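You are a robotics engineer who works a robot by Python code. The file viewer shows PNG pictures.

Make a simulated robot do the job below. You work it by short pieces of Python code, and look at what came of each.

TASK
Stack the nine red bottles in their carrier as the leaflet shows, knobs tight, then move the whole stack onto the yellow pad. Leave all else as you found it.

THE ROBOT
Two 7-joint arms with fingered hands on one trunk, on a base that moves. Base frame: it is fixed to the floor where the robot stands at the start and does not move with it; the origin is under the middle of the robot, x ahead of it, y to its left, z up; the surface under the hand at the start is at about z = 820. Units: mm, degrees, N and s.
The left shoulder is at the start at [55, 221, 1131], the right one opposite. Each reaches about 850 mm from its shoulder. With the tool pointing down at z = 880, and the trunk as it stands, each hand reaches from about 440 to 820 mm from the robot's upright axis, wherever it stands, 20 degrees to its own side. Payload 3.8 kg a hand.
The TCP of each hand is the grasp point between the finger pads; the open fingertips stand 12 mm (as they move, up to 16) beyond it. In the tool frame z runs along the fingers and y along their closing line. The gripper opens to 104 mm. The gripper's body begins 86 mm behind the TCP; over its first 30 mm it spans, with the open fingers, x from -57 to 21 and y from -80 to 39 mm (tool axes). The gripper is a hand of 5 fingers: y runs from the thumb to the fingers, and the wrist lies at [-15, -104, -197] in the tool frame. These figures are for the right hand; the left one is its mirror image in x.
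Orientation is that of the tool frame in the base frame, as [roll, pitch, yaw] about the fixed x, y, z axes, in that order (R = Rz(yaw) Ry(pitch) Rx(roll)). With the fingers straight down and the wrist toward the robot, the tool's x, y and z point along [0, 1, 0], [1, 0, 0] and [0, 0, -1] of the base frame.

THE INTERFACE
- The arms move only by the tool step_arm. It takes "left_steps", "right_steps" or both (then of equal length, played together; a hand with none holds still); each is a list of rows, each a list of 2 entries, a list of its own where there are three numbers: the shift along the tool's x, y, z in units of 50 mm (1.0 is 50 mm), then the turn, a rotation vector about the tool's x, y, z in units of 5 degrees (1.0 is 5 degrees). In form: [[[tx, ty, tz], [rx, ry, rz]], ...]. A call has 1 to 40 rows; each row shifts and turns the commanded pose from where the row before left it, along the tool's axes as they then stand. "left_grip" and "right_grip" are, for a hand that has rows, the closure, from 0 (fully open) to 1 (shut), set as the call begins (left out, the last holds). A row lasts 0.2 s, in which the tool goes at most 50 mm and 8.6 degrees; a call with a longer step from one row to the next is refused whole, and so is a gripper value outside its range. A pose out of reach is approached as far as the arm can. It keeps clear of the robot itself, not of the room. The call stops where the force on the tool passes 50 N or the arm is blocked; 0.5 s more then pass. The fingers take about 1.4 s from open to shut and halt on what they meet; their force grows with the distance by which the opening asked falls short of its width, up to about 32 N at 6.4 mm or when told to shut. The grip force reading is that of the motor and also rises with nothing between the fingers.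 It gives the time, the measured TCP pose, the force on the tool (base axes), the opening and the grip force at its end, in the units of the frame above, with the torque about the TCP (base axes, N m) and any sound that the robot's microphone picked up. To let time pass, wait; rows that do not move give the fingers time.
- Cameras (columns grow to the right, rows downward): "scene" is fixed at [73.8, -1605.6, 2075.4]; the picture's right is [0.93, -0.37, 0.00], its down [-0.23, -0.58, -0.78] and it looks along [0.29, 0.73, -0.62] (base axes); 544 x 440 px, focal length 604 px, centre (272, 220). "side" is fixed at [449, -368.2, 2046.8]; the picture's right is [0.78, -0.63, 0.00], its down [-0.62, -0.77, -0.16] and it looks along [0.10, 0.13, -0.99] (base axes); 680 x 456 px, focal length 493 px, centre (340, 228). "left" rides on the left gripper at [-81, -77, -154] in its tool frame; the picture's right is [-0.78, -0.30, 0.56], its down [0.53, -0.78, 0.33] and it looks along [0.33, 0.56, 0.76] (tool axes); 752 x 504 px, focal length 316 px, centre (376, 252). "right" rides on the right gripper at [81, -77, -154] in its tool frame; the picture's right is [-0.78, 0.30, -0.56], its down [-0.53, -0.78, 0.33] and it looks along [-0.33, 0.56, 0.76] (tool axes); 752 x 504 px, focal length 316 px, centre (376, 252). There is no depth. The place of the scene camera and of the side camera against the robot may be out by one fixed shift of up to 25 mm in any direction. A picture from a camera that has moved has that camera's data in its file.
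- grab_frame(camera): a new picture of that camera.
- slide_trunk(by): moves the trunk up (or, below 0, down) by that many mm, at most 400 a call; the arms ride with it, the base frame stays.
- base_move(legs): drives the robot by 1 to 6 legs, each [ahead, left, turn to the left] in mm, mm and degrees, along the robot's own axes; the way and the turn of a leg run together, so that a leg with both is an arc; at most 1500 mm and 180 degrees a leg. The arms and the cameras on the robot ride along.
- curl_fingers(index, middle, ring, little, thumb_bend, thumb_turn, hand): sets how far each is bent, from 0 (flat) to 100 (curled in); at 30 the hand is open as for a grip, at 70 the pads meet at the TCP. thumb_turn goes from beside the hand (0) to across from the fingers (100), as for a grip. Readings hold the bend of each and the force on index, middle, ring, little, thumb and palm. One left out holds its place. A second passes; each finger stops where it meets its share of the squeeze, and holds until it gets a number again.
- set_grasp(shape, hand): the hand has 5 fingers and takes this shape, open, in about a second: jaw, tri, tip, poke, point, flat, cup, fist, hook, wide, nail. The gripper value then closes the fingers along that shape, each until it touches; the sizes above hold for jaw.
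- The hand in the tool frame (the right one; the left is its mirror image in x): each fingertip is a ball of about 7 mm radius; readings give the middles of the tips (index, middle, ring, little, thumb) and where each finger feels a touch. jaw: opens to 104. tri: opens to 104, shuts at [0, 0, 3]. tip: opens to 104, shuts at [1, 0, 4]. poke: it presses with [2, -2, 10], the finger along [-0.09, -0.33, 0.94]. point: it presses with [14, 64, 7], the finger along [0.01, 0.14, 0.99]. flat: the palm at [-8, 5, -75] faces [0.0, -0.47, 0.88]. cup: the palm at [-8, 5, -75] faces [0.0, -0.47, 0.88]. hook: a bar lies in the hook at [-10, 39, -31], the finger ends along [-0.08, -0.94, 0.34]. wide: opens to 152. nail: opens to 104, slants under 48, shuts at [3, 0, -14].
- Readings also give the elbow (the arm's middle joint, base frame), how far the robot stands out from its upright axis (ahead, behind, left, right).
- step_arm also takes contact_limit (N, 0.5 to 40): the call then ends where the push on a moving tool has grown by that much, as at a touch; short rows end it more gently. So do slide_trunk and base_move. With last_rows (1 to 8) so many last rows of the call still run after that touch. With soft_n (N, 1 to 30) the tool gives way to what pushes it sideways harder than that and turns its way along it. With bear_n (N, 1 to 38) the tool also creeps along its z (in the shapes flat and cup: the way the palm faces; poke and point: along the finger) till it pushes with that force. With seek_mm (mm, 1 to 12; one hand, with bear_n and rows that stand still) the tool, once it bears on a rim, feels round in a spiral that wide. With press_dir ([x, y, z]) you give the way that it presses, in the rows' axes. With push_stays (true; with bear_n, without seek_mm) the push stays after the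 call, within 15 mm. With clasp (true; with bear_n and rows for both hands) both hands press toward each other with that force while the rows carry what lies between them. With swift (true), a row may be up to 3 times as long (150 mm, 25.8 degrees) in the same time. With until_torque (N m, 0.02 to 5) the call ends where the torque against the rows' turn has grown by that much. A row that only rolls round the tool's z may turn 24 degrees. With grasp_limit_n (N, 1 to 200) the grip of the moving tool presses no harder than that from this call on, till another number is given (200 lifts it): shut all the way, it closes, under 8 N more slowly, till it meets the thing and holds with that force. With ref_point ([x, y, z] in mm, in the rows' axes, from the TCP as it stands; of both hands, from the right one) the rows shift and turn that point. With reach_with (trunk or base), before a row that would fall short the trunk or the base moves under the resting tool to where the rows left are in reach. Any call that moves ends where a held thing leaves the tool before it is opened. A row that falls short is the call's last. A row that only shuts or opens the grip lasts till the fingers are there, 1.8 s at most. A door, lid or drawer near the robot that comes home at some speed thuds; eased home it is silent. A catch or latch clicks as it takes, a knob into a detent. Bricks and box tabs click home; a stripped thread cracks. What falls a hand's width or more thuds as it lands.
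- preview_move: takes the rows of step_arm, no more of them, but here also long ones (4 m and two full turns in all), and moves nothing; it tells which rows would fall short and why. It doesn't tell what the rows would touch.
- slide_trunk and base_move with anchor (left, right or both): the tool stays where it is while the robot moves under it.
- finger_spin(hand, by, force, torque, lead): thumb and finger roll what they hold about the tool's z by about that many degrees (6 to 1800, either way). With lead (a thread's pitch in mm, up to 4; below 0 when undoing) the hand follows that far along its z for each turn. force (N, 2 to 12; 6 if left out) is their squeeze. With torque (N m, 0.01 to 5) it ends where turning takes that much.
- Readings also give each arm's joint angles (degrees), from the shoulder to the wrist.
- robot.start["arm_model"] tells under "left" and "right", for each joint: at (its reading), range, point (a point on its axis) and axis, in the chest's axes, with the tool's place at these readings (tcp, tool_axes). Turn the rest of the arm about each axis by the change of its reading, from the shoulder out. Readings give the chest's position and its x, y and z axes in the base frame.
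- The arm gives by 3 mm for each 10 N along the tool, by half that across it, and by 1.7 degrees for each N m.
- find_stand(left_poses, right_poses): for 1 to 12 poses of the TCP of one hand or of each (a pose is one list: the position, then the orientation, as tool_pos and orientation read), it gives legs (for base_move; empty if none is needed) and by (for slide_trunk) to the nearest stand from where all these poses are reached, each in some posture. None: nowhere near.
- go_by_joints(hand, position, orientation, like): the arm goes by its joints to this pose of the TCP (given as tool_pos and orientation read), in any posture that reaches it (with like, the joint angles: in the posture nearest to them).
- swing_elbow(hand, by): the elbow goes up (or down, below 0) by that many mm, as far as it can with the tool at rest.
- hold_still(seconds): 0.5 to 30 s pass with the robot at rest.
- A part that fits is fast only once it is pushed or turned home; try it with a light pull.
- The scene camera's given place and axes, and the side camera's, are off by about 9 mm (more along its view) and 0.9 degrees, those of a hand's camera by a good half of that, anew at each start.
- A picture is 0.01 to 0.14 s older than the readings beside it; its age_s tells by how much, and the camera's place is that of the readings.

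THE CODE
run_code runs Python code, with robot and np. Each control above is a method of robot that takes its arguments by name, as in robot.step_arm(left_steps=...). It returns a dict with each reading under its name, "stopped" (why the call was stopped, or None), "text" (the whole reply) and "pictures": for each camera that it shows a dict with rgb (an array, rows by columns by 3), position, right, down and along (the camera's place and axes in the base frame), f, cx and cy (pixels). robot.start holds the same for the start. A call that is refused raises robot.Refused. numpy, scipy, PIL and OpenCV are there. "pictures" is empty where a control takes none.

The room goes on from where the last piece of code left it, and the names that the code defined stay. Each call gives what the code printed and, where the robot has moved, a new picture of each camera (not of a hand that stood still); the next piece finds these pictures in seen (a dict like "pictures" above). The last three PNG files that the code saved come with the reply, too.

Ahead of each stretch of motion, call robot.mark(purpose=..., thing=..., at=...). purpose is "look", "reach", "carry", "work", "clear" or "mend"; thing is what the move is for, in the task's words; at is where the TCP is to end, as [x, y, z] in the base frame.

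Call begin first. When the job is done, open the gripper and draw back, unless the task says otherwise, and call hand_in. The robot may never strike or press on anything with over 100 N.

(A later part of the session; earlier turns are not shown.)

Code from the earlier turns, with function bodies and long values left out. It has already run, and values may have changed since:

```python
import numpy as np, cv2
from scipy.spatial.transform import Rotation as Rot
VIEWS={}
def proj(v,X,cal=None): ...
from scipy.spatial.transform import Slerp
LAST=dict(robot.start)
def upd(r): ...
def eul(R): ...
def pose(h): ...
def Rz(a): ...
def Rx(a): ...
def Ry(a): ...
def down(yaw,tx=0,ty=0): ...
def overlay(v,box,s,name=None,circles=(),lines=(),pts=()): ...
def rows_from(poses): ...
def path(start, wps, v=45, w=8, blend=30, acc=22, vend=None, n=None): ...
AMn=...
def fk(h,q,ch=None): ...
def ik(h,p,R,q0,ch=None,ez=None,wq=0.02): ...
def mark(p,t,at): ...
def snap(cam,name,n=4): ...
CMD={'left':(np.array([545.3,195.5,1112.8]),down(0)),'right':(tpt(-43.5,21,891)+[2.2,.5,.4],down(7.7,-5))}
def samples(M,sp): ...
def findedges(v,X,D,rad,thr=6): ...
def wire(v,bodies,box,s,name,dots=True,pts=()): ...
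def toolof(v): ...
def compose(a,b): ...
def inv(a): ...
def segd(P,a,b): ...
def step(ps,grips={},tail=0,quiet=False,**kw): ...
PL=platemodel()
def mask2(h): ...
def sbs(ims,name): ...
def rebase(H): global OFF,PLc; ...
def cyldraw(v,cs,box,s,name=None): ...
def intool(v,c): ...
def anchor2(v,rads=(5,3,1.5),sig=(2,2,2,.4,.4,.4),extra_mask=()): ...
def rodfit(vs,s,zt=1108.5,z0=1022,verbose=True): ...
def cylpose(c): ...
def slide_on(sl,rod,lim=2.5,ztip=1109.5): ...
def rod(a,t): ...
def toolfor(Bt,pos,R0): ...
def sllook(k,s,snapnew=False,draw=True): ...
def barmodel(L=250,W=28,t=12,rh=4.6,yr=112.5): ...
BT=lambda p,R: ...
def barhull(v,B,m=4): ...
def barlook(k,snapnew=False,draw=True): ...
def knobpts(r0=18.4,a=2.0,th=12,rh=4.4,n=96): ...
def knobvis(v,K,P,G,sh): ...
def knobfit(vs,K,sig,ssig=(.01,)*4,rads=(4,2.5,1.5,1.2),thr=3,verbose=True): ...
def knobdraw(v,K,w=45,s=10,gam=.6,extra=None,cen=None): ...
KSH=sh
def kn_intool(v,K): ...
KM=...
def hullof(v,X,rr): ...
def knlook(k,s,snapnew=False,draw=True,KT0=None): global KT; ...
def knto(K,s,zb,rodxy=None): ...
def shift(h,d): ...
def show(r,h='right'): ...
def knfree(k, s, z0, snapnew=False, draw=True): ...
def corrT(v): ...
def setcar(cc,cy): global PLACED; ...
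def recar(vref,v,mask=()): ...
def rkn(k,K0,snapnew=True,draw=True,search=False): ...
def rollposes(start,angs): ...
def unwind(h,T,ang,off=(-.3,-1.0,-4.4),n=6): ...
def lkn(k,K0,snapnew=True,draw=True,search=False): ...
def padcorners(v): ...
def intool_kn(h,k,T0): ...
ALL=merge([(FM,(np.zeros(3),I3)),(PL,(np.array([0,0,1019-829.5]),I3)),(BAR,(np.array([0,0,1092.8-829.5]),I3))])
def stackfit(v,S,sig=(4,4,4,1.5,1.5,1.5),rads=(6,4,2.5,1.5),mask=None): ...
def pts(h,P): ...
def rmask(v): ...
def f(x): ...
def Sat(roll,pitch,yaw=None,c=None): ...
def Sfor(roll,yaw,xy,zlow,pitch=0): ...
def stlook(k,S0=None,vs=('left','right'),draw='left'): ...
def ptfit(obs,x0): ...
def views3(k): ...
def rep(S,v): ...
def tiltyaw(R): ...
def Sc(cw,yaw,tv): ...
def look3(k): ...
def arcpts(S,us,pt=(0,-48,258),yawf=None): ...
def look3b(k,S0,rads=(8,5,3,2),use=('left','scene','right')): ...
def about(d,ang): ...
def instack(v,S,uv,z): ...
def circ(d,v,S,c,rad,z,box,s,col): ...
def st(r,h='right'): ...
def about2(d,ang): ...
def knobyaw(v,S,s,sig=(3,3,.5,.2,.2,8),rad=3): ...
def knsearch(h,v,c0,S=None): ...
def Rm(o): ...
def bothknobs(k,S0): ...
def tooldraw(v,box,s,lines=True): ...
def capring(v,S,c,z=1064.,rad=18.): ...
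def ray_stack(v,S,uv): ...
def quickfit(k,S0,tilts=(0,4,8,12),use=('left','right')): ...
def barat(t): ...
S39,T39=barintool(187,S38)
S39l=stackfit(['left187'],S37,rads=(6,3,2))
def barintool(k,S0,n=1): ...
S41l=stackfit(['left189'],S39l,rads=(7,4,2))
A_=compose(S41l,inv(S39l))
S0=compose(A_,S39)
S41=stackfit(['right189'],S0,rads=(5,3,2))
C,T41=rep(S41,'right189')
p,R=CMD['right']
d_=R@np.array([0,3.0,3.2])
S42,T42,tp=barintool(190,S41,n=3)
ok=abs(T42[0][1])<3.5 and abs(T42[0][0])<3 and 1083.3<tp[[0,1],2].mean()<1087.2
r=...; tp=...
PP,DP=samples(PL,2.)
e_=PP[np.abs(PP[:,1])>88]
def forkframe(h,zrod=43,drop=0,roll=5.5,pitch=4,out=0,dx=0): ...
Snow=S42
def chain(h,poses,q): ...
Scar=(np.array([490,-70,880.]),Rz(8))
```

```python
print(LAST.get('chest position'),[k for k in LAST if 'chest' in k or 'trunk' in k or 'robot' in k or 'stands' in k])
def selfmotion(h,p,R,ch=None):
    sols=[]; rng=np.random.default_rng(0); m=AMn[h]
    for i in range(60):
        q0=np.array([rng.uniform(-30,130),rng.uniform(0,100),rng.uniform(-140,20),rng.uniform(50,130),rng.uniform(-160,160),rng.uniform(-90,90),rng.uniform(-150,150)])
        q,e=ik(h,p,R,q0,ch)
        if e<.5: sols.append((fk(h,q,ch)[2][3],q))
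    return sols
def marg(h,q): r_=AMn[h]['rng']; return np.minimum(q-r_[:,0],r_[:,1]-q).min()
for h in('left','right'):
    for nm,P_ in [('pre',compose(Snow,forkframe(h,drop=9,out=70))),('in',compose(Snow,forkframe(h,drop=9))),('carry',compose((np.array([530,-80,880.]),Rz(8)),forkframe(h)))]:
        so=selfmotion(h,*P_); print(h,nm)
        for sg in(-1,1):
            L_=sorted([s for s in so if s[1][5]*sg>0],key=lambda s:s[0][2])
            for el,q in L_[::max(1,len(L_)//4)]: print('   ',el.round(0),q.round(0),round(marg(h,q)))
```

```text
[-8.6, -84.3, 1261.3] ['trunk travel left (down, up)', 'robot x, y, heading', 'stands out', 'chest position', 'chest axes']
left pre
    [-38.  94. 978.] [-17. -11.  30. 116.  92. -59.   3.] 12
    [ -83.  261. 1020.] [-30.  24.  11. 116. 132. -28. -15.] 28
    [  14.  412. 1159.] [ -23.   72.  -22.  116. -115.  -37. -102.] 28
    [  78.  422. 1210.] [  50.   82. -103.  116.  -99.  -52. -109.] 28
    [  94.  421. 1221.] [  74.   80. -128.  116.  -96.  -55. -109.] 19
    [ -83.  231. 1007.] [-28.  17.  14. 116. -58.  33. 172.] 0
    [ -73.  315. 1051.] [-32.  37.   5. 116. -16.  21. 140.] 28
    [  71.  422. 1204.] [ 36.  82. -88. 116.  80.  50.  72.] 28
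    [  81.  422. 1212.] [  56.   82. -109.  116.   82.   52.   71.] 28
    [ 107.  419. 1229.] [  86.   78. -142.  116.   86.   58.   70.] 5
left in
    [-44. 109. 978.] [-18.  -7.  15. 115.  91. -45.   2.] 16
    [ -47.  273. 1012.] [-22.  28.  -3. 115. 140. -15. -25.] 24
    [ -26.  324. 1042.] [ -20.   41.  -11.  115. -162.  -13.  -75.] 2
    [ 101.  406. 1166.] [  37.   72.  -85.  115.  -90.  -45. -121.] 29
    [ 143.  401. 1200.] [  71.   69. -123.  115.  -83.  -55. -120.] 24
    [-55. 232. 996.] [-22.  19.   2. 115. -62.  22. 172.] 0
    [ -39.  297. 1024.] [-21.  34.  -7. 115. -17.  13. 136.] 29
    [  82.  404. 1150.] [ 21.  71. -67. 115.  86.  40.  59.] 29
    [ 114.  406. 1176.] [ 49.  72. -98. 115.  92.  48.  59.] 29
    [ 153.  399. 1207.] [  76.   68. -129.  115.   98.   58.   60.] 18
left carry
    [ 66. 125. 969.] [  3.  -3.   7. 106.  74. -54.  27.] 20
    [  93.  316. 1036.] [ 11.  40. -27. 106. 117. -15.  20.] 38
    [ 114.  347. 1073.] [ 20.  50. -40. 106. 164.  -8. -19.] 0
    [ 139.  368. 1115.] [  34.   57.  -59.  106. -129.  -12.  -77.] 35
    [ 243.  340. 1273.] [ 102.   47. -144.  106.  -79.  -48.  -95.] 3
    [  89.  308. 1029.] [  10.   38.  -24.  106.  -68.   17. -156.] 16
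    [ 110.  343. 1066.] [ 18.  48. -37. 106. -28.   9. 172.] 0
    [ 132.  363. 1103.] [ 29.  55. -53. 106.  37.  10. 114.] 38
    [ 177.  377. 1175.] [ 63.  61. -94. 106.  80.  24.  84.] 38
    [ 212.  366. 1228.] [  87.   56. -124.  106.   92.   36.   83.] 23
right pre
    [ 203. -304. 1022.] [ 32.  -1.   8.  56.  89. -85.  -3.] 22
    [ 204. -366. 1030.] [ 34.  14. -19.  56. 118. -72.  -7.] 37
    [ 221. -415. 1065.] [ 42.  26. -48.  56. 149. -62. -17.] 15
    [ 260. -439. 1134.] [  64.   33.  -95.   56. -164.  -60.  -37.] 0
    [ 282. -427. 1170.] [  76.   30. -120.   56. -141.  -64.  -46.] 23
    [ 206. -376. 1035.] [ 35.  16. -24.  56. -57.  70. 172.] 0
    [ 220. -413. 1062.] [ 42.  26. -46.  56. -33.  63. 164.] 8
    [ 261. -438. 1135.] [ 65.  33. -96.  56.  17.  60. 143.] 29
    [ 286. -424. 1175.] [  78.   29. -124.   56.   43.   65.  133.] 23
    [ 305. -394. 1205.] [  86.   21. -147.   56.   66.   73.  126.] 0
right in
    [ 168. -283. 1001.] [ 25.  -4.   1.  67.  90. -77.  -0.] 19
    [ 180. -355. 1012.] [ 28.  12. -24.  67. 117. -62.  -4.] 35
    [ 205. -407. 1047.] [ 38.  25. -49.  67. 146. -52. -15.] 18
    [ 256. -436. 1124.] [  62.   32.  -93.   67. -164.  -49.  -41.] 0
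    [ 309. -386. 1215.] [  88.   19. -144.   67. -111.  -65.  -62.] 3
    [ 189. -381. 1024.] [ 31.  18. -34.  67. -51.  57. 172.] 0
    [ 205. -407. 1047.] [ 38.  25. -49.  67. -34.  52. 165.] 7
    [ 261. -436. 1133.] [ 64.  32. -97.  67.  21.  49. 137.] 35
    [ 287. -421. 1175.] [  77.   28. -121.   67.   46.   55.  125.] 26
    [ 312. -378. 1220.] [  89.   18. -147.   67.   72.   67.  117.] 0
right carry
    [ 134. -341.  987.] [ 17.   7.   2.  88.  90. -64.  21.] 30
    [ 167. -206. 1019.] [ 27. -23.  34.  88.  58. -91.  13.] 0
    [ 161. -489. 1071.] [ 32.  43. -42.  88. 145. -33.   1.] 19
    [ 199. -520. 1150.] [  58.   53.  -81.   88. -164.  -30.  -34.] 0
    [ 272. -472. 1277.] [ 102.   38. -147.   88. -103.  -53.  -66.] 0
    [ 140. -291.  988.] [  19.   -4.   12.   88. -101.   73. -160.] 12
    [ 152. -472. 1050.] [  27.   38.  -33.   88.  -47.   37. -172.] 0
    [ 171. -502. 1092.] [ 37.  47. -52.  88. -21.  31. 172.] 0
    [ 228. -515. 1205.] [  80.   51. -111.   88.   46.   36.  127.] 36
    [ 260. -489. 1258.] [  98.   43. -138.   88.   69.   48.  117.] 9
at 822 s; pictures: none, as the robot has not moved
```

```python
def jawsph(h,gap):
    c=(gap+16.5)/2; L=[]
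    for xf,dz in((7,0),(-10,0),(-27,-3),(-42,-18)):
        pip=np.array([xf+1,min(c+19,20+c*.75+8),-27+dz*.7]); mcp=np.array([xf,27,-82.]); tip=np.array([xf,c,4+dz]); dip=tip+(pip-tip)*.35
        L+=[[*tip,7],[*dip,8],[*(dip+pip)/2,8],[*pip,10],[*(pip*.65+mcp*.35),10],[*(pip*.33+mcp*.67),10],[*mcp,13]]
    L+=[[0,-c,3,7],[1,-c-5,-10,9],[2,-c*.85-11,-26,10],[3,-c*.7-19,-42,12],[4,-c*.4-24,-65,15],[4,-28,-90,16]]
    L+=[[x,y,z,14] for x in(8,-17,-42) for y,z in((5,-88),(-15,-100),(-35,-115))]
    L+=[[-15,-55,-135,42],[-15,-80,-165,45],[-15,-104,-197,50],[81,-77,-154,28],[45,-80,-165,15]]
    L=np.array(L,float)
    if h=='left': L[:,0]*=-1
    return L
def boxd(P,c,hs): d=np.abs(P-c)-hs; return np.linalg.norm(np.maximum(d,0),axis=1)+np.minimum(d.max(1),0)
def stackdist(P,rr,S):
    L=(P-S[0])@S[1]+[0,0,829.5]; o={}
    o['bottle']=min((segd(L,np.array([x,y,850.]),np.array([x,y,1050.]))-rr-np.where((L[:,2]>905)&(L[:,2]<1035),15.5,21)).min() for x in(-60,0,60) for y in(-60,0,60))
    o['rod']=min((segd(L,np.array([0,y,830.]),np.array([0,y,1085.]))-rr-7.5).min() for y in(-112.5,112.5))
    o['knob']=min((segd(L,np.array([0,y,1100.]),np.array([0,y,1105.]))-rr-23).min() for y in(-112.5,112.5))
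    o['bar']=(boxd(L,[0,0,1087.8],[13.8,128,5])-rr).min()
    o['plate']=min((boxd(L,[0,0,1016],[94,91.5,3])-rr).min(),(boxd(L,[0,0,1016],[17,127.5,3])-rr).min())
    o['base']=(boxd(L,[0,0,842],[95,124.5,18])-rr).min(); return o
def check(h,qs,S,gap):
    sp=jawsph(h,gap); best={}
    for k,q in enumerate(qs):
        p,R,J,_=fk(h,q); P=np.vstack([p+sp[:,:3]@R.T]+[[J[5]+(J[3]-J[5])*u] for u in np.linspace(0,1,8)]); rr=np.concatenate([sp[:,3],[40]*7,[60]])
        o=stackdist(P,rr,S); o['table']=(P[:,2]-rr-858).min(); o['maxx']=-(P[:,0]+rr).max()
        for n,d in o.items():
            if n not in best or d<best[n][0]: best[n]=(round(float(d),1),k)
    return best
def qpath(h,ps,q):
    out=[]
    for p,R in ps:
        q,e=ik(h,p,R,q); out.append(q); assert e<1,(e,q)
    return out
like={'right':np.array([72,31,-110,58,32,58,137.]),'left':np.array([50,80,-100,112,84,50,68.])}
PRE={'right':compose(Snow,forkframe('right',drop=-5,out=95)),'left':compose(Snow,forkframe('left',drop=-5,out=95))}
p,R=CMD['right']; up=path(CMD['right'],[(p+[-3,-2,40],R),(np.array([485,-40,1175.]),down(24))],30,8,20,12)
qr=qpath('right',up,np.array(LAST['right_joint angles'])); print(check('right',qr[2:],Snow,42))
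for h,q0 in(('right',qr[-1]),('left',np.array(LAST['left_joint angles']))):
    q1,e=ik(h,*PRE[h],like[h]); qs=[q0+(q1-q0)*u for u in np.linspace(0,1,21)]; print(h,q0.round(0),q1.round(0),PRE[h][0].round(0)); print(check(h,qs,Snow,42))
    print([fk(h,q)[0].round(0).tolist() for q in qs[::4]])
    ins=path(PRE[h],[compose(Snow,forkframe(h,drop=9,out=55)),compose(Snow,forkframe(h,drop=9))],10,8,20,5); print('insert',check(h,qpath(h,ins,q1),Snow,38),'open',check(h,[q1],Snow,104))
```

```text
{'bottle': (41.0, 0), 'rod': (78.7, 0), 'knob': (48.3, 4), 'bar': (16.6, 0), 'plate': (87.2, 0), 'base': (246.2, 0), 'table': (251.5, 0), 'maxx': (-555.8, 4)}
right [113.  26. -94. 102.  79. -69.  57.] [  73.   33. -111.   54.   30.   65.  140.] [ 546. -141. 1013.]
{'bottle': (43.7, 15), 'rod': (25.6, 19), 'knob': (44.1, 10), 'bar': (44.7, 17), 'plate': (14.9, 18), 'base': (105.0, 20), 'table': (72.6, 20), 'maxx': (-718.7, 12)}
[[485.0, -40.0, 1175.0], [575.0, -5.0, 1163.0], [637.0, -8.0, 1150.0], [654.0, -37.0, 1121.0], [621.0, -81.0, 1072.0], [546.0, -141.0, 1013.0]]
insert {'bottle': (1.5, 12), 'rod': (7.5, 8), 'knob': (73.9, 2), 'bar': (73.1, 1), 'plate': (8.2, 12), 'base': (71.8, 12), 'table': (59.0, 8), 'maxx': (-618.0, 0)} open {'bottle': (76.4, 0), 'rod': (59.5, 0), 'knob': (87.7, 0), 'bar': (84.5, 0), 'plate': (46.8, 0), 'base': (102.3, 0), 'table': (72.6, 0), 'maxx': (-638.4, 0)}
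left [ 79.  90. -57.  96. 122. -88. -52.] [  49.   88. -101.  118.   77.   51.   76.] [ 407.  155. 1014.]
{'bottle': (70.5, 18), 'rod': (29.1, 18), 'knob': (75.7, 20), 'bar': (73.8, 20), 'plate': (27.1, 19), 'base': (93.8, 16), 'table': (75.7, 20), 'maxx': (-568.8, 9)}
[[404.0, 320.0, 1187.0], [468.0, 297.0, 1105.0], [507.0, 270.0, 1037.0], [512.0, 232.0, 996.0], [478.0, 187.0, 988.0], [407.0, 155.0, 1014.0]]
insert {'bottle': (1.5, 12), 'rod': (7.5, 8), 'knob': (73.9, 2), 'bar': (73.1, 1), 'plate': (8.2, 12), 'base': (71.8, 12), 'table': (61.4, 12), 'maxx': (-489.6, 12)} open {'bottle': (76.4, 0), 'rod': (59.5, 0), 'knob': (87.7, 0), 'bar': (84.5, 0), 'plate': (46.8, 0), 'base': (102.3, 0), 'table': (75.7, 0), 'maxx': (-472.1, 0)}
at 822 s; pictures: none, as the robot has not moved
```

```python
mark('mend','the bar of the stack: let go, to take the stack under its top plate',[490,-150,1170])
p,R=CMD['right']; up=[CMD['right'],(p+[-1.5,-1,12],R)]; up+=path(up[-1],[(p+[-5,-4,52],R),(np.array([490,-160,1172.]),down(30))],36,8,25,16)[1:]
qr=qpath('right',up,np.array(LAST['right_joint angles'])); print(check('right',qr[2:],Snow,42))
r=step({'right':up},{'right':0.62}); st(r)
for c in('side','left','right','scene'): snap(c,f'{c}192',3)
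VIEWS['left192']['mask']=mask2('left')[:1]; VIEWS['right192']['mask']=mask2('right')[:1]+KM; VIEWS['scene192']['mask']=[]; VIEWS['side192']['mask']=[]
S44r=stackfit(['right192'],S42,rads=(6,3,2)); S44l=stackfit(['left192'],S41l,rads=(6,3,2)); S44=stackfit(['left192','right192','scene192'],S42,rads=(6,3,2)); rep(S44,'right192')
def knobyaw(v,S,s,sig=(3,3,.5,.2,.2,8),rad=3):
    top=S[0]+S[1]@[0,s*112.5,288]; out=[]
    for a in range(0,60,10):
        K,_=knobfit([v],(top,S[1]@Rz(a)),sig,rads=(rad*2,rad,1.5,1.2),verbose=False)
        P,D,G=knobpts(*KSH); i=np.where(knobvis(v,K,P,G,KSH))[0]
        e,n,g=findedges(v,K[0]+P[i]@K[1].T,D[i]@K[1].T,3,3); d=np.abs(((proj(v,K[0]+P[i]@K[1].T)-e)*n).sum(1)); out.append((np.where(g,np.minimum(d,2),2).mean(),eul(S[1].T@K[1])[2]%60,K))
    out.sort(key=lambda t:t[0]); print(v,s,[(round(float(a),2),round(float(b),1)) for a,b,_ in out[:4]],(S[1].T@(out[0][2][0]-S[0])).round(1)); return out[0][2]
Ka=knobyaw('left192',S44l,1); Kb=knobyaw('right192',S44r,-1); Kc=knobyaw('side192',S44,-1,rad=2); Kd=knobyaw('side192',S44,1,rad=2)
sbs([knobdraw('left192',Ka,40,6),knobdraw('right192',Kb,60,4),knobdraw('side192',Kc,20,12),knobdraw('side192',Kd,20,12)],'a.png');
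```

```text
{'bottle': (38.6, 0), 'rod': (56.1, 4), 'knob': (21.3, 4), 'bar': (14.2, 0), 'plate': (85.0, 0), 'base': (244.0, 0), 'table': (249.3, 0), 'maxx': (-562.3, 7)}
t 824.2 stopped: None
right [488.8, -165.1, 1167.9] [-179.9, 0.0, 118.5] F [0.7, -0.7, 0.4] T [-0.01, 0.0, -0.05] gap 37.1 ff [0.1, 0.1, 0.0, 0.0, 0.1, 0.0] err [-1.2 -5.1 -4.1] rows 9 q [113  49 -94 113  84 -65  39]
824.2 None [488.8, -165.1, 1167.9] [-179.9, 0.0, 118.5] F [0.7, -0.7, 0.4] T [-0.01, 0.0, -0.05] [55.0, 55.0, 95.0, 96.0, 56.0, 100.0] [0.1, 0.1, 0.0, 0.0, 0.1, 0.0] [[9.0, 27.4, 3.9], [-9.3, 26.7, 4.3], [-25.6, -7.6, -55.1], [-35.5, -7.6, -61.2], [-0.2, -27.9, 2.7]] None
['right192'] n [414] med 0.2 [501.1  15.7 834.2] [-0.6  -8.09 23.61]
['left192'] n [927] med 0.68 [504.   22.  842.9] [-1.03 -9.35 26.76]
['left192', 'right192', 'scene192'] n [913, 410, 707] med 0.72 [500.8  15.9 836.1] [-0.45 -8.12 23.75]
tool in stack [ -34.4 -162.9 1170.2] [-171.8   -1.1   94.8] up axis [-0.13 -0.05  0.99] tilt 8.1
FR,NR,FL,NL [[638.0, -60.0, 845.0], [465.0, -136.0, 818.0], [538.0, 168.0, 843.0], [365.0, 92.0, 816.0]] com [484.  10. 960.]
left192 1 [(1.09, 35.8), (1.1, 36.7), (1.16, 37.2), (1.19, 47.9)] [  0.2 110.7 287.9]
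right192 -1 [(1.19, 4.0), (1.23, 17.0), (1.28, 26.5), (1.29, 22.5)] [  -0.7 -110.8  288.2]
side192 -1 [(1.34, 2.1), (1.35, 3.2), (1.35, 3.5), (1.36, 49.8)] [  -0.4 -112.4  288.1]
side192 1 [(1.59, 31.4), (1.59, 59.4), (1.6, 0.1), (1.6, 0.8)] [ -5.2 110.1 288.7]
at 824 s; pictures: scene, right, side, a.png
```

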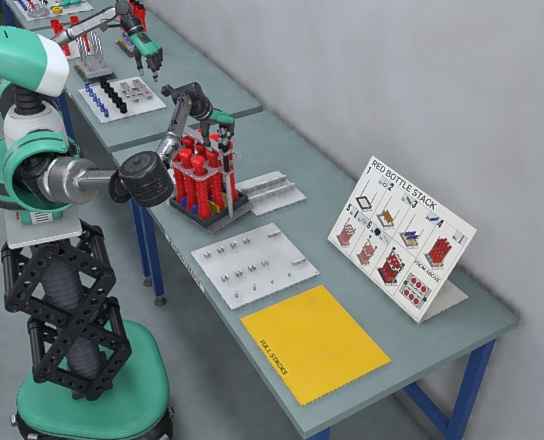

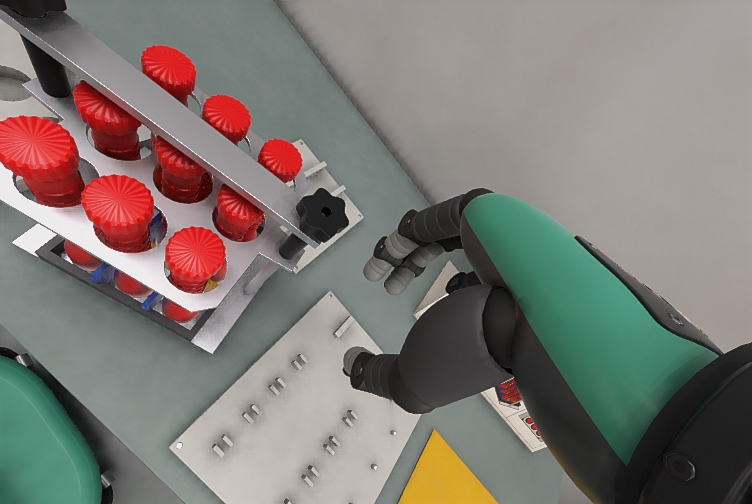

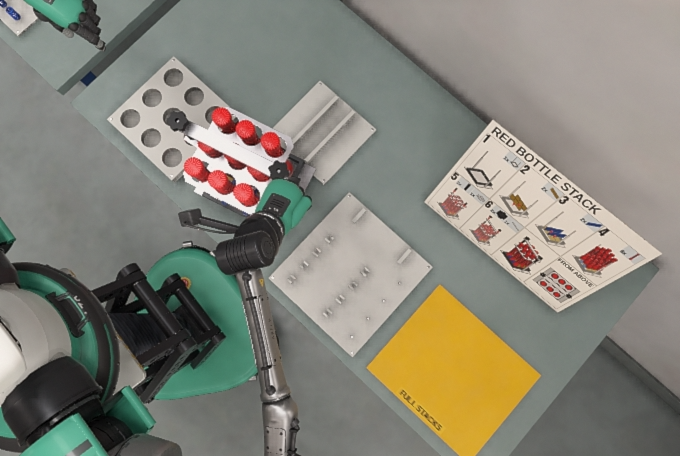

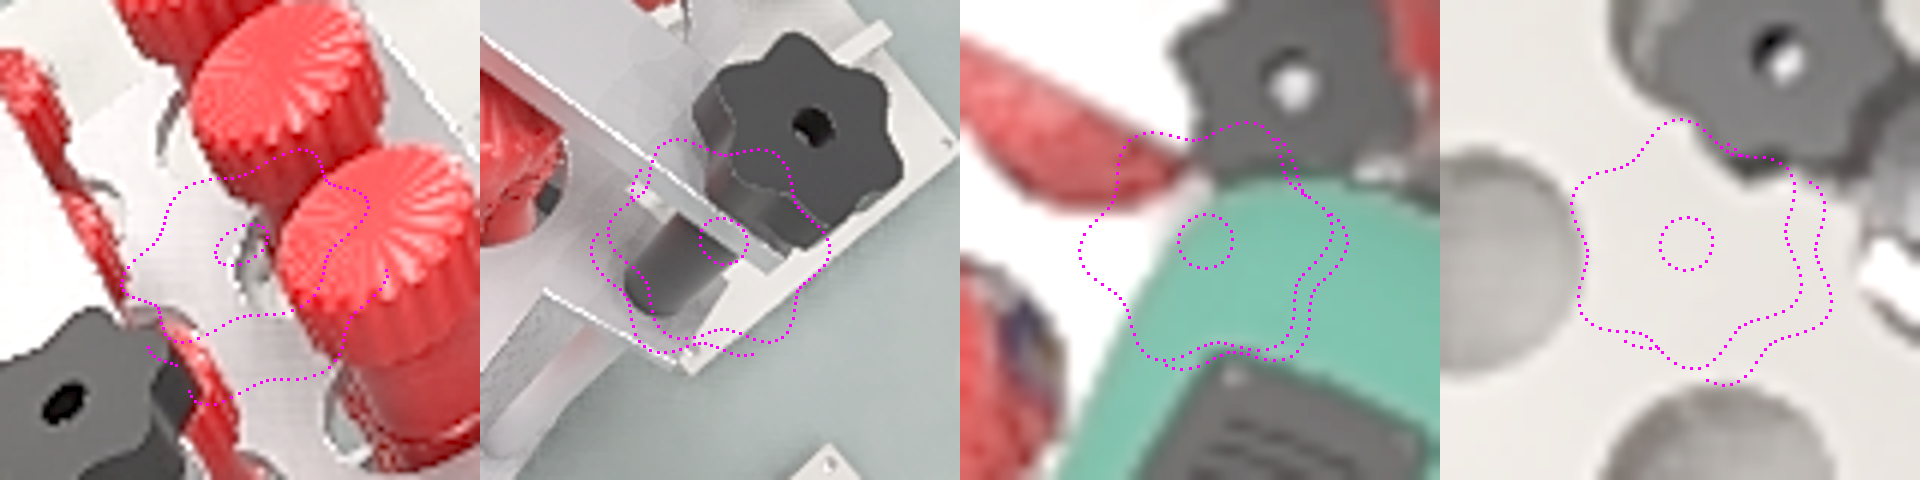

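```python
for c in('side','left','right','scene'): snap(c,f'{c}193',3)
VIEWS['left193']['mask']=mask2('left')[:1]; VIEWS['right193']['mask']=mask2('right')[:1]+KM; VIEWS['scene193']['mask']=[]; VIEWS['side193']['mask']=[]
print(np.abs(VIEWS['left193']['rgb'].astype(float)-VIEWS['left192']['rgb']).mean())
obs=[('right193',(213,352),(-95,-124.5,0)),('right193',(12,243),(-95,124.5,0)),('right193',(327,210),(0,-112.5,288)),('side193',(176,119),(0,112.5,288)),('side193',(278,170),(0,-112.5,288))]
S=ptfit(obs,[500,15,830,0,0,24])
S44=stackfit(['left193','right193','scene193'],S,rads=(8,5,3,2)); rep(S44,'right193'); S44r=stackfit(['right193'],S44,rads=(5,3,2)); S44l=stackfit(['left193'],S44,rads=(5,3,2))
Ka=knobyaw('left193',S44l,1); Kb=knobyaw('right193',S44r,-1); Kd=knobyaw('side193',S44,1,rad=2)
sbs([knobdraw('left193',Ka,40,6),knobdraw('right193',Kb,60,4),knobdraw('side193',Kd,20,12)],'a.png')
sbs([wire('left193',[(ALL,S44l)],(300,0,600,320),3,'b.png'),wire('right193',[(ALL,S44r)],(0,0,400,400),2,'b.png')],'b.png'); overlay('scene193',(130,100,290,260),5).save('c.png')
```

```text
5.301334008780818
[500.8  16.4 835.9  -0.7  -2.2  24. ] 1.1
['left193', 'right193', 'scene193'] n [1187, 804, 631] med 0.35 [501.6  16.3 833.9] [-0.54 -2.17 23.55]
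tool in stack [ -69.9 -163.8 1166.7] [-177.8   -0.7   95. ] up axis [-0.04 -0.01  1.  ] tilt 2.2
FR,NR,FL,NL [[639.0, -60.0, 833.0], [464.0, -136.0, 826.0], [539.0, 168.0, 831.0], [365.0, 93.0, 824.0]] com [497.  16. 959.]
['right193'] n [827] med 0.34 [498.   14.7 834.5] [-0.51 -1.4  23.54]
['left193'] n [1171] med 0.25 [502.5  16.  833.9] [-0.79 -2.28 23.66]
left193 1 [(0.29, 56.9), (0.3, 57.2), (0.31, 57.1), (0.31, 57.7)] [  0.2 112.6 288.1]
right193 -1 [(0.37, 41.1), (0.37, 41.1), (0.37, 41.2), (0.38, 41.1)] [  -0.3 -112.2  288.2]
side193 1 [(0.67, 57.1), (0.67, 57.3), (0.68, 56.9), (0.69, 56.6)] [ -1.  113.1 288. ]
at 824 s; pictures: a.png, b.png, c.png
```

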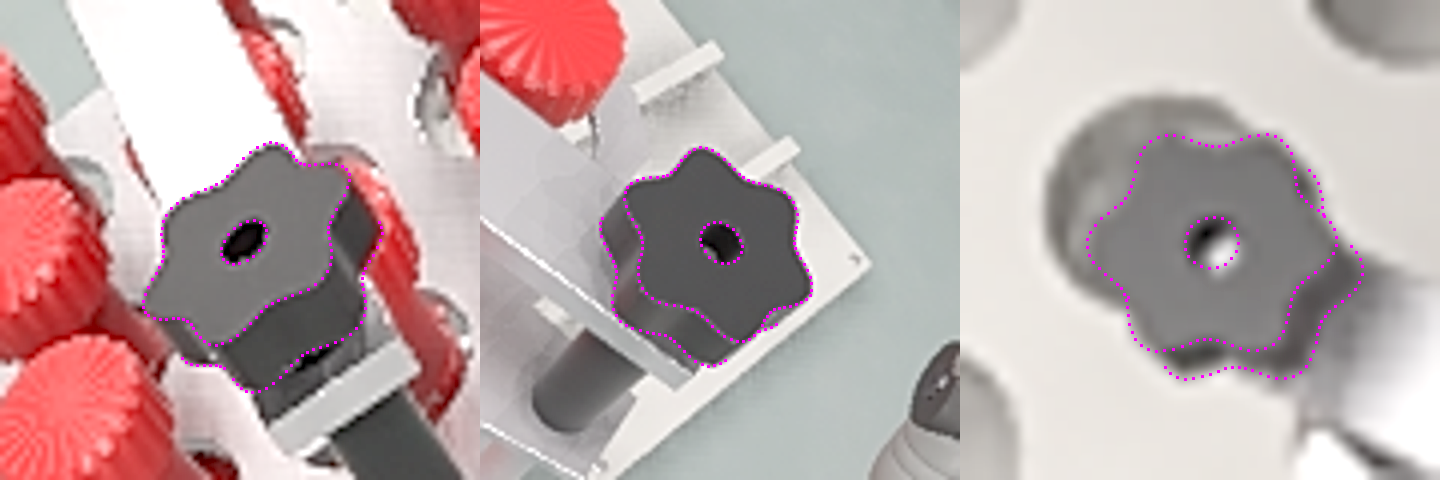

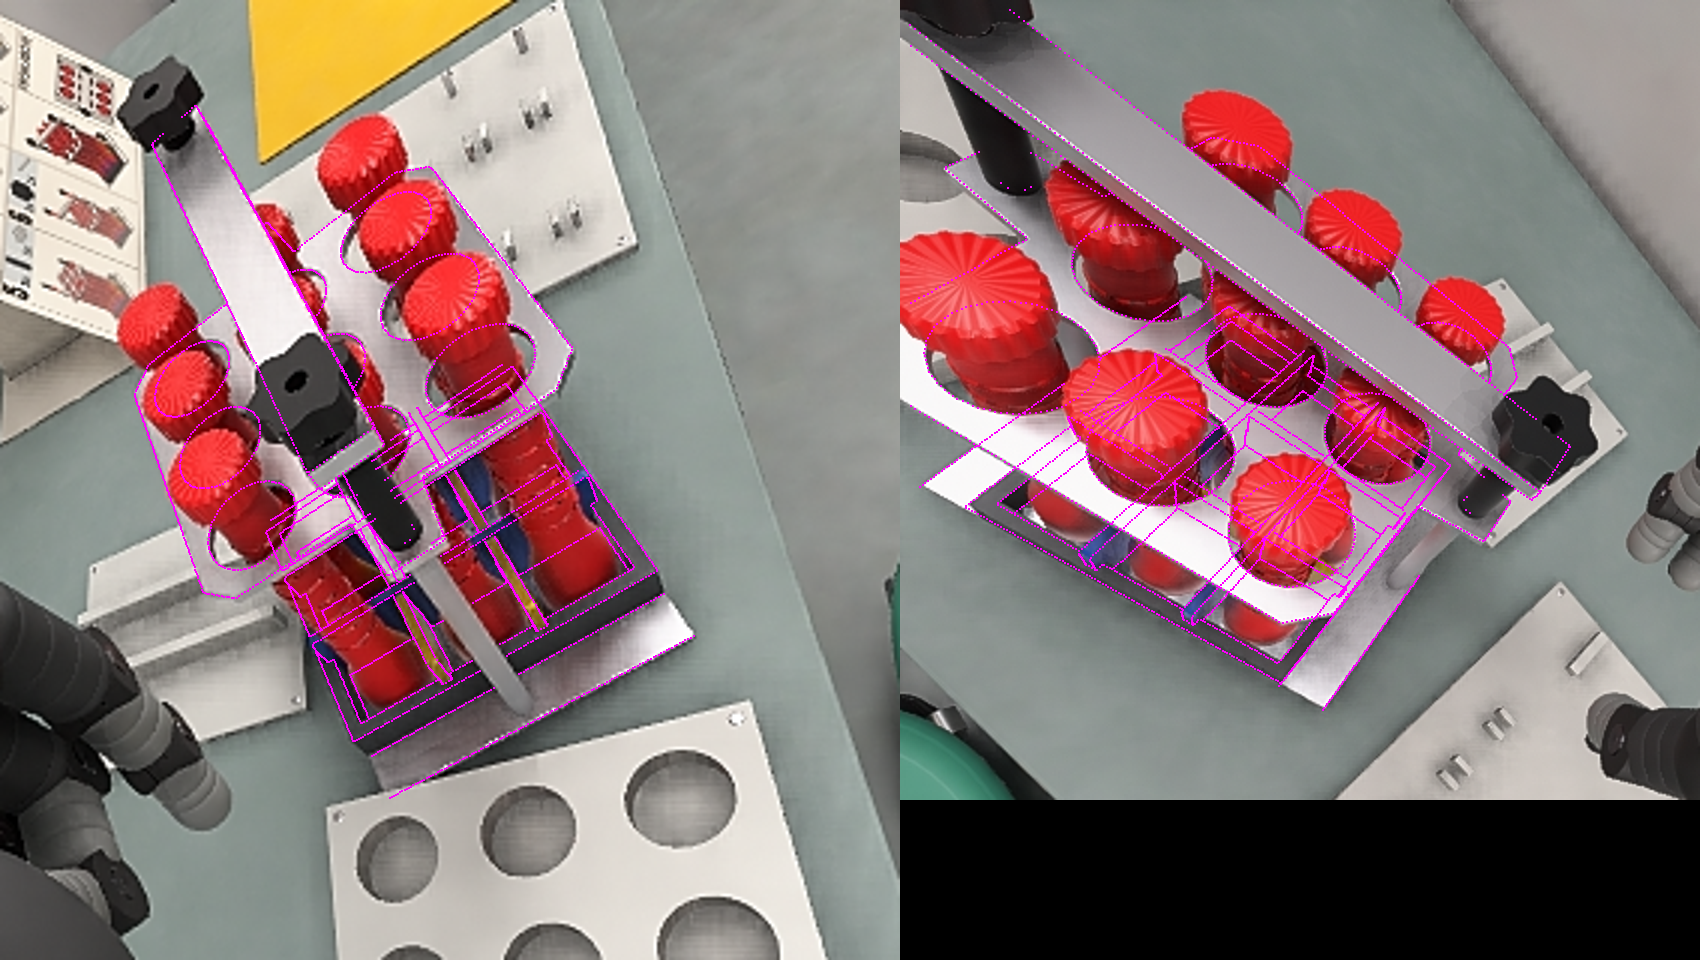

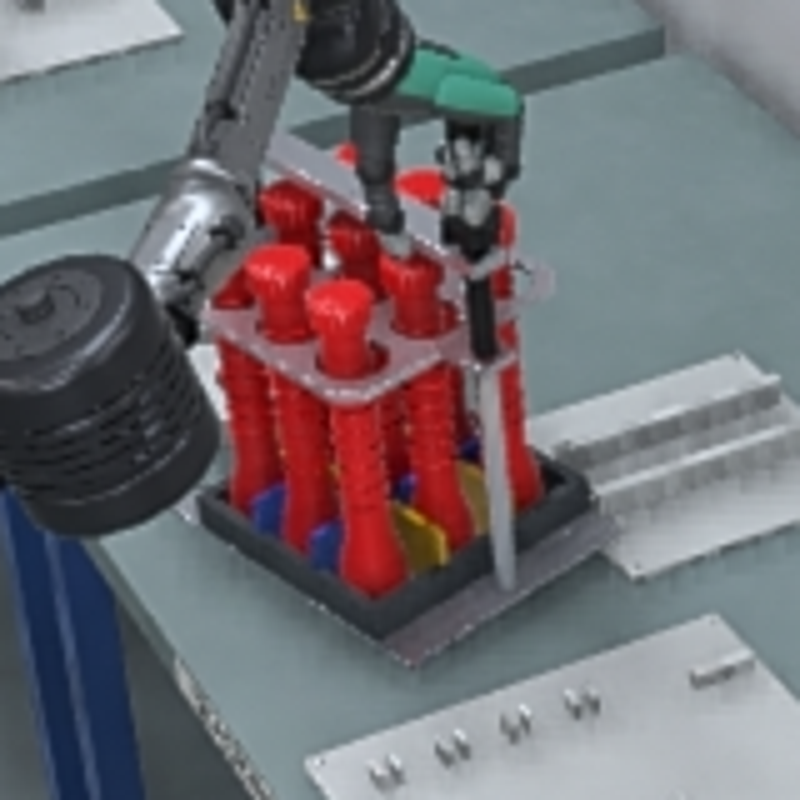

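```python
Snow=(np.array([500.3,15.5,834.]),Rot.from_euler('xyz',[-.6,-1.9,23.6],degrees=True).as_matrix())
PRE={'right':compose(Snow,forkframe('right',drop=0,out=105)),'left':compose(Snow,forkframe('left',drop=0,out=95))}
Q1={}
for h in('right','left'):
    q0=np.array(LAST[h+'_joint angles'])
    q1,e=ik(h,*PRE[h],like[h]); Q1[h]=q1; qs=[q0+(q1-q0)*u for u in np.linspace(0,1,31)]; print(h,q0.round(0),q1.round(0),PRE[h][0].round(0),np.round(eul(PRE[h][1]),1)); print(check(h,qs,Snow,42))
    print([fk(h,q)[0].round(0).tolist() for q in qs[::5]])
    ins=path(PRE[h],[compose(Snow,forkframe(h,drop=9,out=55)),compose(Snow,forkframe(h,drop=9))],10,8,20,5); qq=qpath(h,ins,q1); print('insert',check(h,qq,Snow,40),qq[-1].round(0))
```

```text
right [113.  49. -94. 113.  84. -65.  39.] [  75.   33. -113.   54.   30.   62.  145.] [ 563. -145. 1007.] [-46.7 -85.1 -19.9]
{'bottle': (85.9, 24), 'rod': (43.3, 28), 'knob': (31.6, 6), 'bar': (50.4, 7), 'plate': (35.8, 29), 'base': (105.5, 30), 'table': (78.7, 30), 'maxx': (-730.4, 18)}
[[489.0, -164.0, 1168.0], [574.0, -131.0, 1157.0], [638.0, -118.0, 1146.0], [669.0, -116.0, 1128.0], [665.0, -119.0, 1098.0], [626.0, -126.0, 1056.0], [563.0, -145.0, 1007.0]]
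insert {'bottle': (2.5, 13), 'rod': (8.5, 9), 'knob': (75.6, 13), 'bar': (76.3, 13), 'plate': (8.1, 13), 'base': (71.8, 13), 'table': (68.6, 13), 'maxx': (-633.4, 0)} [  73.   31. -110.   68.   33.   47.  135.]
left [ 79.  89. -56.  96. 122. -88. -51.] [  51.   86. -100.  114.   76.   47.   84.] [ 428.  164. 1003.] [ -38.1   84.2 -104.4]
{'bottle': (75.0, 28), 'rod': (30.8, 28), 'knob': (80.0, 30), 'bar': (78.4, 30), 'plate': (28.1, 29), 'base': (98.8, 28), 'table': (71.1, 30), 'maxx': (-577.2, 15)}
[[406.0, 321.0, 1184.0], [463.0, 304.0, 1117.0], [504.0, 286.0, 1058.0], [525.0, 262.0, 1013.0], [520.0, 229.0, 988.0], [487.0, 192.0, 985.0], [428.0, 164.0, 1003.0]]
insert {'bottle': (2.5, 12), 'rod': (8.5, 8), 'knob': (75.6, 12), 'bar': (76.3, 12), 'plate': (8.1, 12), 'base': (71.8, 12), 'table': (62.8, 7), 'maxx': (-508.7, 12)} [ 51.  72. -98. 114.  92.  44.  66.]
at 824 s; pictures: none, as the robot has not moved
```

```python
mark('reach','the whole stack: under its top plate, right side',compose(Snow,forkframe('right',drop=9))[0])
r=upd(robot.go_by_joints(hand='right',position=PRE['right'][0].tolist(),orientation=[float(a) for a in eul(PRE['right'][1])],like=Q1['right'].tolist())); st(r); print(r['right_joint angles'])
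assert r['stopped'] is None
CMD['right']=PRE['right']
r=upd(robot.curl_fingers(index=56,middle=56,ring=56,little=56,thumb_bend=55,thumb_turn=100,hand='right')); st(r)
pm_,Rm_=pose('right'); print('err',(pm_-PRE['right'][0]).round(1),np.degrees(Rot.from_matrix(Rm_@PRE['right'][1].T).as_rotvec()).round(1))
```

```text
827.5 None [561.2, -145.4, 1006.6] [-45.4, -84.8, -21.2] F [-0.1, 0.1, -0.9] T [0.01, -0.01, 0.02] [55.0, 55.0, 95.0, 96.0, 56.0, 100.0] [0.0, 0.1, 0.0, 0.0, 0.0, 0.0] [[9.0, 27.4, 3.9], [-9.3, 26.7, 4.3], [-25.6, -7.6, -55.1], [-35.5, -7.6, -61.2], [-0.2, -27.9, 2.7]] None
[74.3, 33.5, -110.5, 54.2, 27.6, 61.4, 145.4]
828.8 None [561.2, -145.3, 1006.4] [-44.9, -85.1, -21.8] F [-0.1, -0.4, 0.6] T [0.0, -0.03, -0.04] [56.0, 56.0, 77.0, 78.0, 56.0, 100.0] [0.0, 0.1, 0.0, 0.1, 0.0, 0.1] [[6.0, 25.0, 4.3], [-11.3, 25.5, 3.9], [-26.5, 6.9, -23.5], [-38.5, 3.0, -35.0], [0.1, -28.2, 2.3]] None
err [-1.5 -0.6 -0.4] [ 0.1 -0.1 -0.1]
at 829 s; pictures: scene, right, side
```

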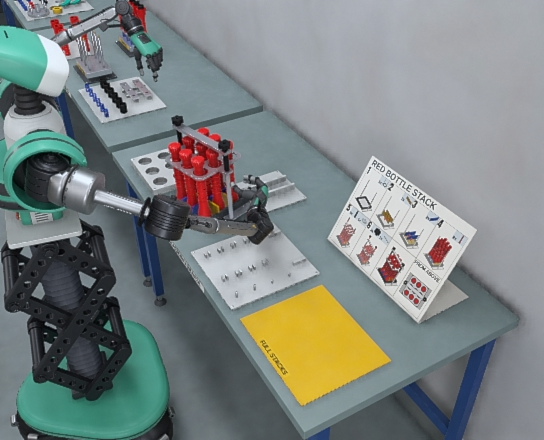

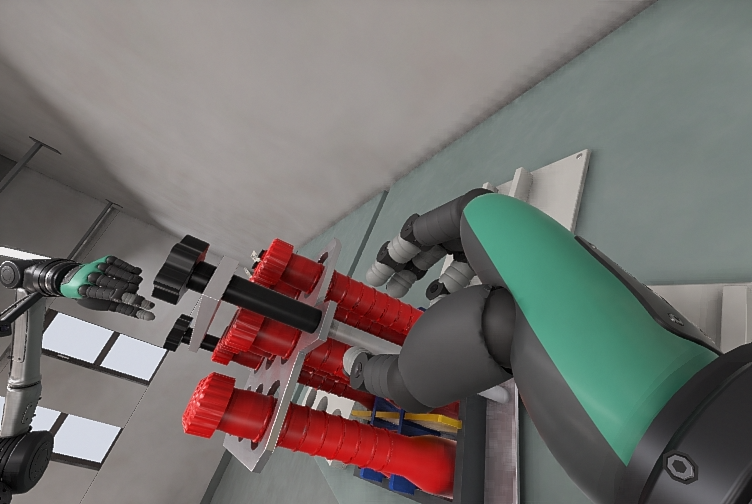

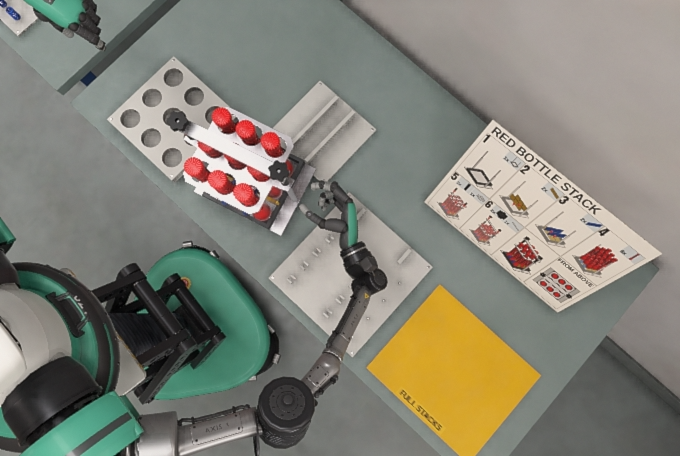

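```python
mark('reach','the whole stack: under its top plate, left side',compose(Snow,forkframe('left',drop=9))[0])
r=upd(robot.curl_fingers(index=56,middle=56,ring=56,little=56,thumb_bend=55,thumb_turn=100,hand='left'))
r=upd(robot.go_by_joints(hand='left',position=PRE['left'][0].tolist(),orientation=[float(a) for a in eul(PRE['left'][1])],like=Q1['left'].tolist())); st(r,'left'); st(r); print(r['left_joint angles'])
CMD['left']=PRE['left']
def handmask(v,h,gap=38):
    p,R=toolof(v); tp=np.array(LAST[h+'_fingertips']); s=1 if h=='right' else -1; M_=[]
    for t in tp[:4]: M_.append(hullof(v,p+np.array([t,[t[0],t[1]+18,t[2]-30],[t[0],30,-80]])@R.T,[9,13,15]))
    t=tp[4]; M_.append(hullof(v,p+np.array([t,[t[0],t[1]-6,-10],[3*s,-40,-42],[4*s,-30,-90]])@R.T,[9,11,15,18]))
    return mask2(h)[:1]+M_
def fit2(k,S0,rads=(6,3,2),n=3):
    out={}
    for h in('left','right'):
        v=f'{h}{k}'; snap(h,v,n); VIEWS[v]['mask']=handmask(v,h); S=stackfit([v],S0[h] if isinstance(S0,dict) else S0,rads=rads,sig=(4,4,4,.7,.7,1)); T=compose(inv(S),toolof(v)); out[h]=S
        tp=T[0]+np.array(LAST[h+'_fingertips'])@T[1].T+[0,0,829.5]; print('  ',h,'TCP in stack',(T[0]+[0,0,829.5]).round(1),'index',tp[0].round(1),'thumb',tp[4].round(1))
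    sbs([wire(f'left{k}',[(ALL,out['left'])],(200,150,652,504),2,'a.png'),wire(f'right{k}',[(ALL,out['right'])],(100,150,552,504),2,'a.png')],'a.png'); return out
SF=fit2(194,Snow)
for h in SF: print(h,(forkframe(h,out=105 if h=='right' else 95)[0]+[0,0,829.5]).round(1))
```

```text
833.3 None [428.0, 164.1, 1004.8] [-39.3, 83.9, -105.5] F [-0.1, 0.5, -0.2] T [-0.01, 0.0, 0.02] [56.0, 56.0, 56.0, 56.0, 56.0, 100.0] [0.0, 0.0, 0.1, 0.1, 0.1, 0.0] [[-5.9, 26.3, 4.6], [11.2, 23.9, 4.4], [26.7, 26.2, 0.3], [41.6, 27.7, -12.8], [-1.5, -27.0, 2.6]] None
833.3 None [561.1, -145.3, 1006.4] [-44.9, -85.1, -21.8] F [-0.5, -0.5, 0.0] T [0.01, -0.02, -0.03] [56.0, 56.0, 56.0, 56.0, 56.0, 100.0] [0.0, 0.0, 0.0, 0.0, 0.0, 0.1] [[6.0, 25.0, 4.3], [-11.3, 25.5, 3.9], [-26.7, 24.9, -0.2], [-42.9, 27.6, -12.3], [0.0, -28.5, 2.8]] None
[36.6, 86.4, -85.9, 114.3, 74.9, 46.5, 84.5]
['left194'] n [888] med 0.25 [500.   18.4 829.8] [-0.29 -2.03 23.83]
   left TCP in stack [  -0.8  161.3 1003.3] index [  26.   157.1 1006.8] thumb [ -27.5  158.9 1007.7]
['right194'] n [831] med 0.25 [501.3  13.4 830.4] [-0.61 -1.76 23.62]
   right TCP in stack [  -1.1 -171.6 1003.6] index [  24.4 -167.9 1007.5] thumb [ -29.4 -168.7 1006.4]
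left [  -1.2  163.5 1000.6]
right [  -1.2 -173.5 1000.6]
at 833 s; pictures: scene, left, side, a.png
```

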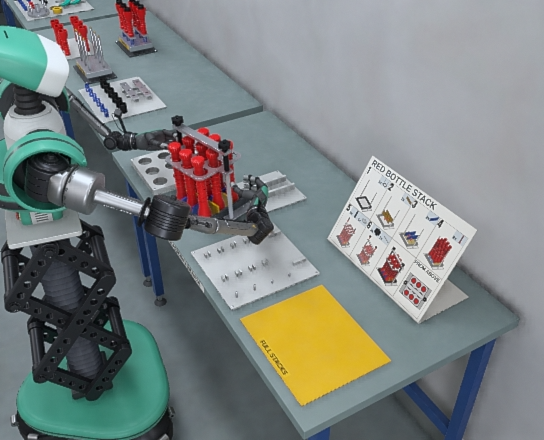

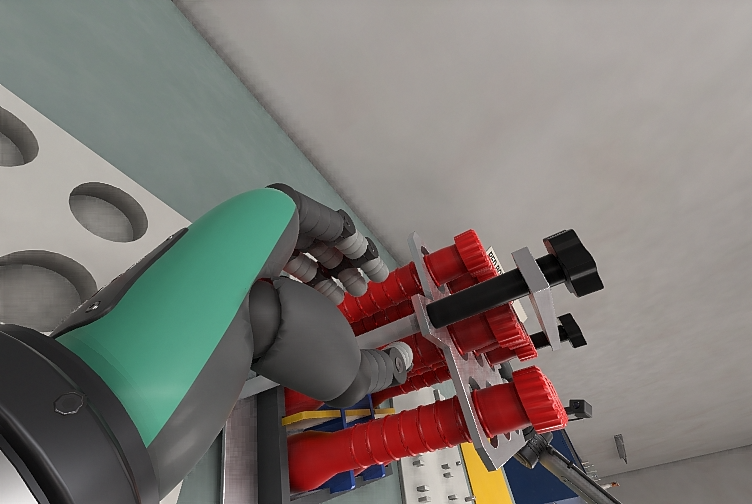

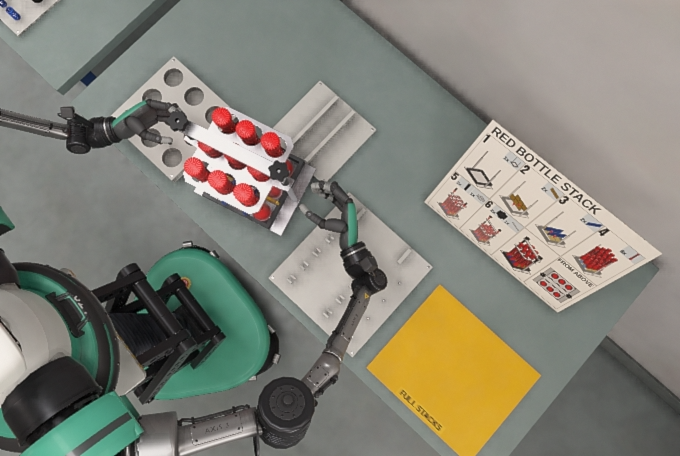

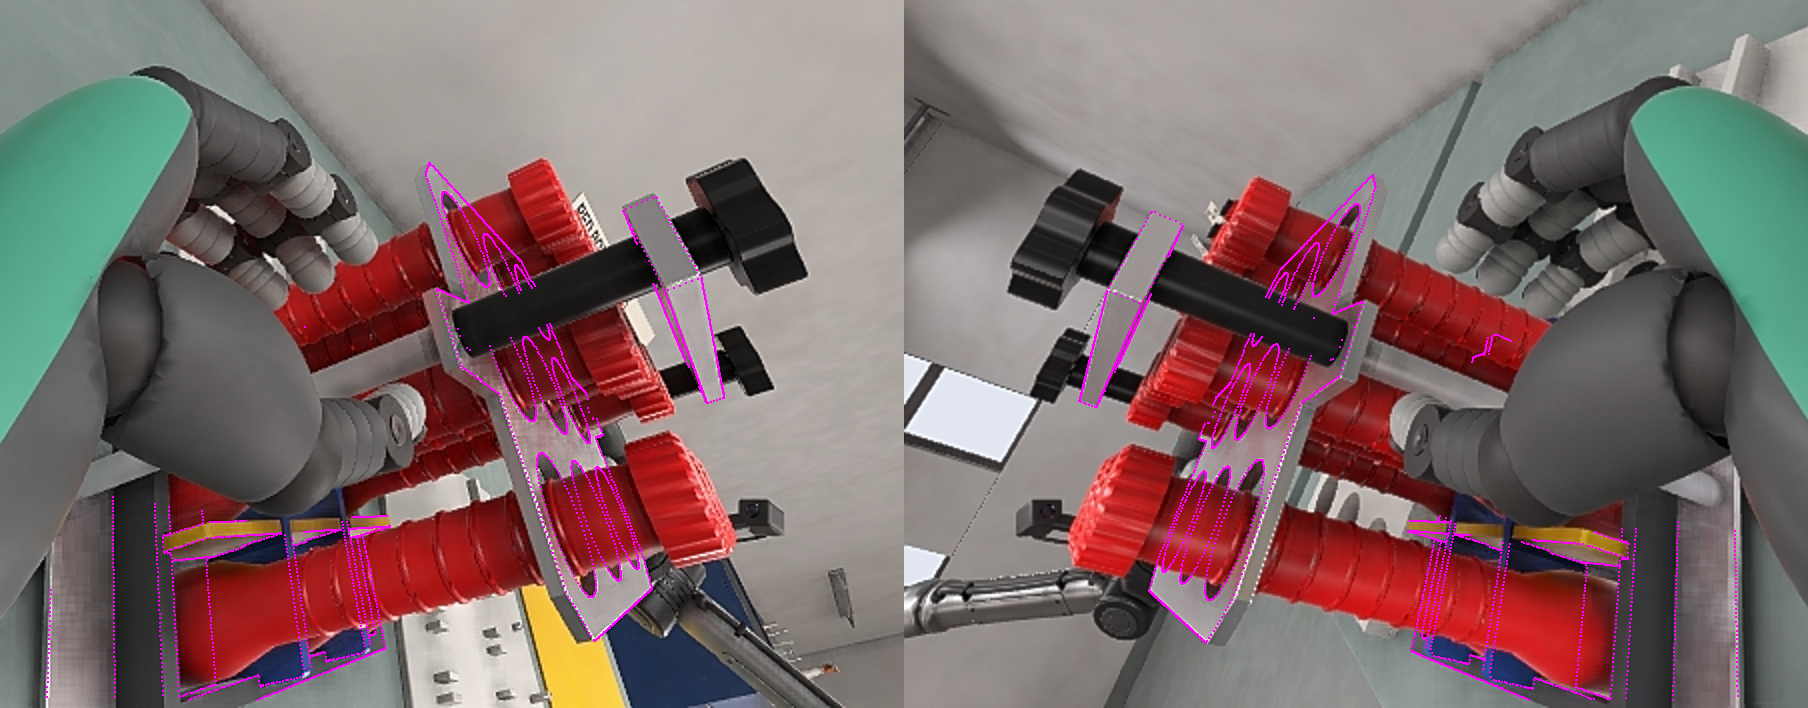

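```python
mark('reach','the whole stack: under its top plate',compose(SF['right'],forkframe('right',drop=10,dx=1.5))[0])
ps={}
for h,o in(('left',60),('right',65)):
    wps=[compose(SF[h],forkframe(h,drop=10,out=o,dx=1.5)),compose(SF[h],forkframe(h,drop=10,dx=1.5))]
    ps[h]=path(CMD[h],wps,10,8,20,5,n=13)
print({h:len(ps[h]) for h in ps}); pv=robot.preview_move(right_steps=rows_from(ps['right']),left_steps=rows_from(ps['left'])); print(pv['text'][:60])
assert 'would fall short' not in pv['text']
r=step(ps,contact_limit=7); st(r,'left'); st(r)
SF2=fit2(195,SF)
```

```text
{'left': 14, 'right': 14}
every row is in reach
left fingertips at the last pose, as n
t 838.2 stopped: None
left [468.0, 79.1, 991.8] [-37.7, 84.6, -104.0] F [-0.2, -0.5, -0.2] T [-0.02, 0.02, -0.02] gap 38.3 ff [0.1, 0.0, 0.0, 0.0, 0.0, 0.0] err [ 0.9 -0.6  1.3] rows 13 q [ 37  72 -82 113  88  40  66]
right [523.2, -48.4, 993.2] [-45.8, -85.1, -20.9] F [0.5, -0.1, -0.2] T [0.0, 0.01, -0.01] gap 38.0 ff [0.1, 0.1, 0.0, 0.0, 0.0, 0.0] err [-0.6  1.3  1. ] rows 13 q [  71   31 -106   67   30   47  137]
838.2 None [468.0, 79.1, 991.8] [-37.7, 84.6, -104.0] F [-0.2, -0.5, -0.2] T [-0.02, 0.02, -0.02] [56.0, 56.0, 56.0, 56.0, 56.0, 100.0] [0.1, 0.0, 0.0, 0.0, 0.0, 0.0] [[-5.9, 26.3, 4.6], [11.2, 23.9, 4.4], [26.7, 26.2, 0.3], [41.6, 27.7, -12.8], [-1.5, -27.0, 2.6]] None
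838.2 None [523.2, -48.4, 993.2] [-45.8, -85.1, -20.9] F [0.5, -0.1, -0.2] T [0.0, 0.01, -0.01] [56.0, 56.0, 56.0, 56.0, 56.0, 100.0] [0.1, 0.1, 0.0, 0.0, 0.0, 0.0] [[6.0, 25.0, 4.3], [-11.3, 25.5, 3.9], [-26.7, 24.9, -0.2], [-42.9, 27.6, -12.3], [0.0, -28.5, 2.8]] None
['left195'] n [602] med 0.23 [499.7  17.3 830.4] [-0.29 -2.12 23.88]
   left TCP in stack [  0.9  67.9 989.7] index [ 27.6  63.6 993.4] thumb [-25.8  65.5 993.9]
['right195'] n [538] med 0.29 [501.   13.3 830.3] [-0.52 -1.87 23.61]
   right TCP in stack [  1.7 -68.2 991.1] index [ 27.2 -64.4 995.1] thumb [-26.6 -65.3 994. ]
at 838 s; pictures: scene, right, left, side, a.png
```

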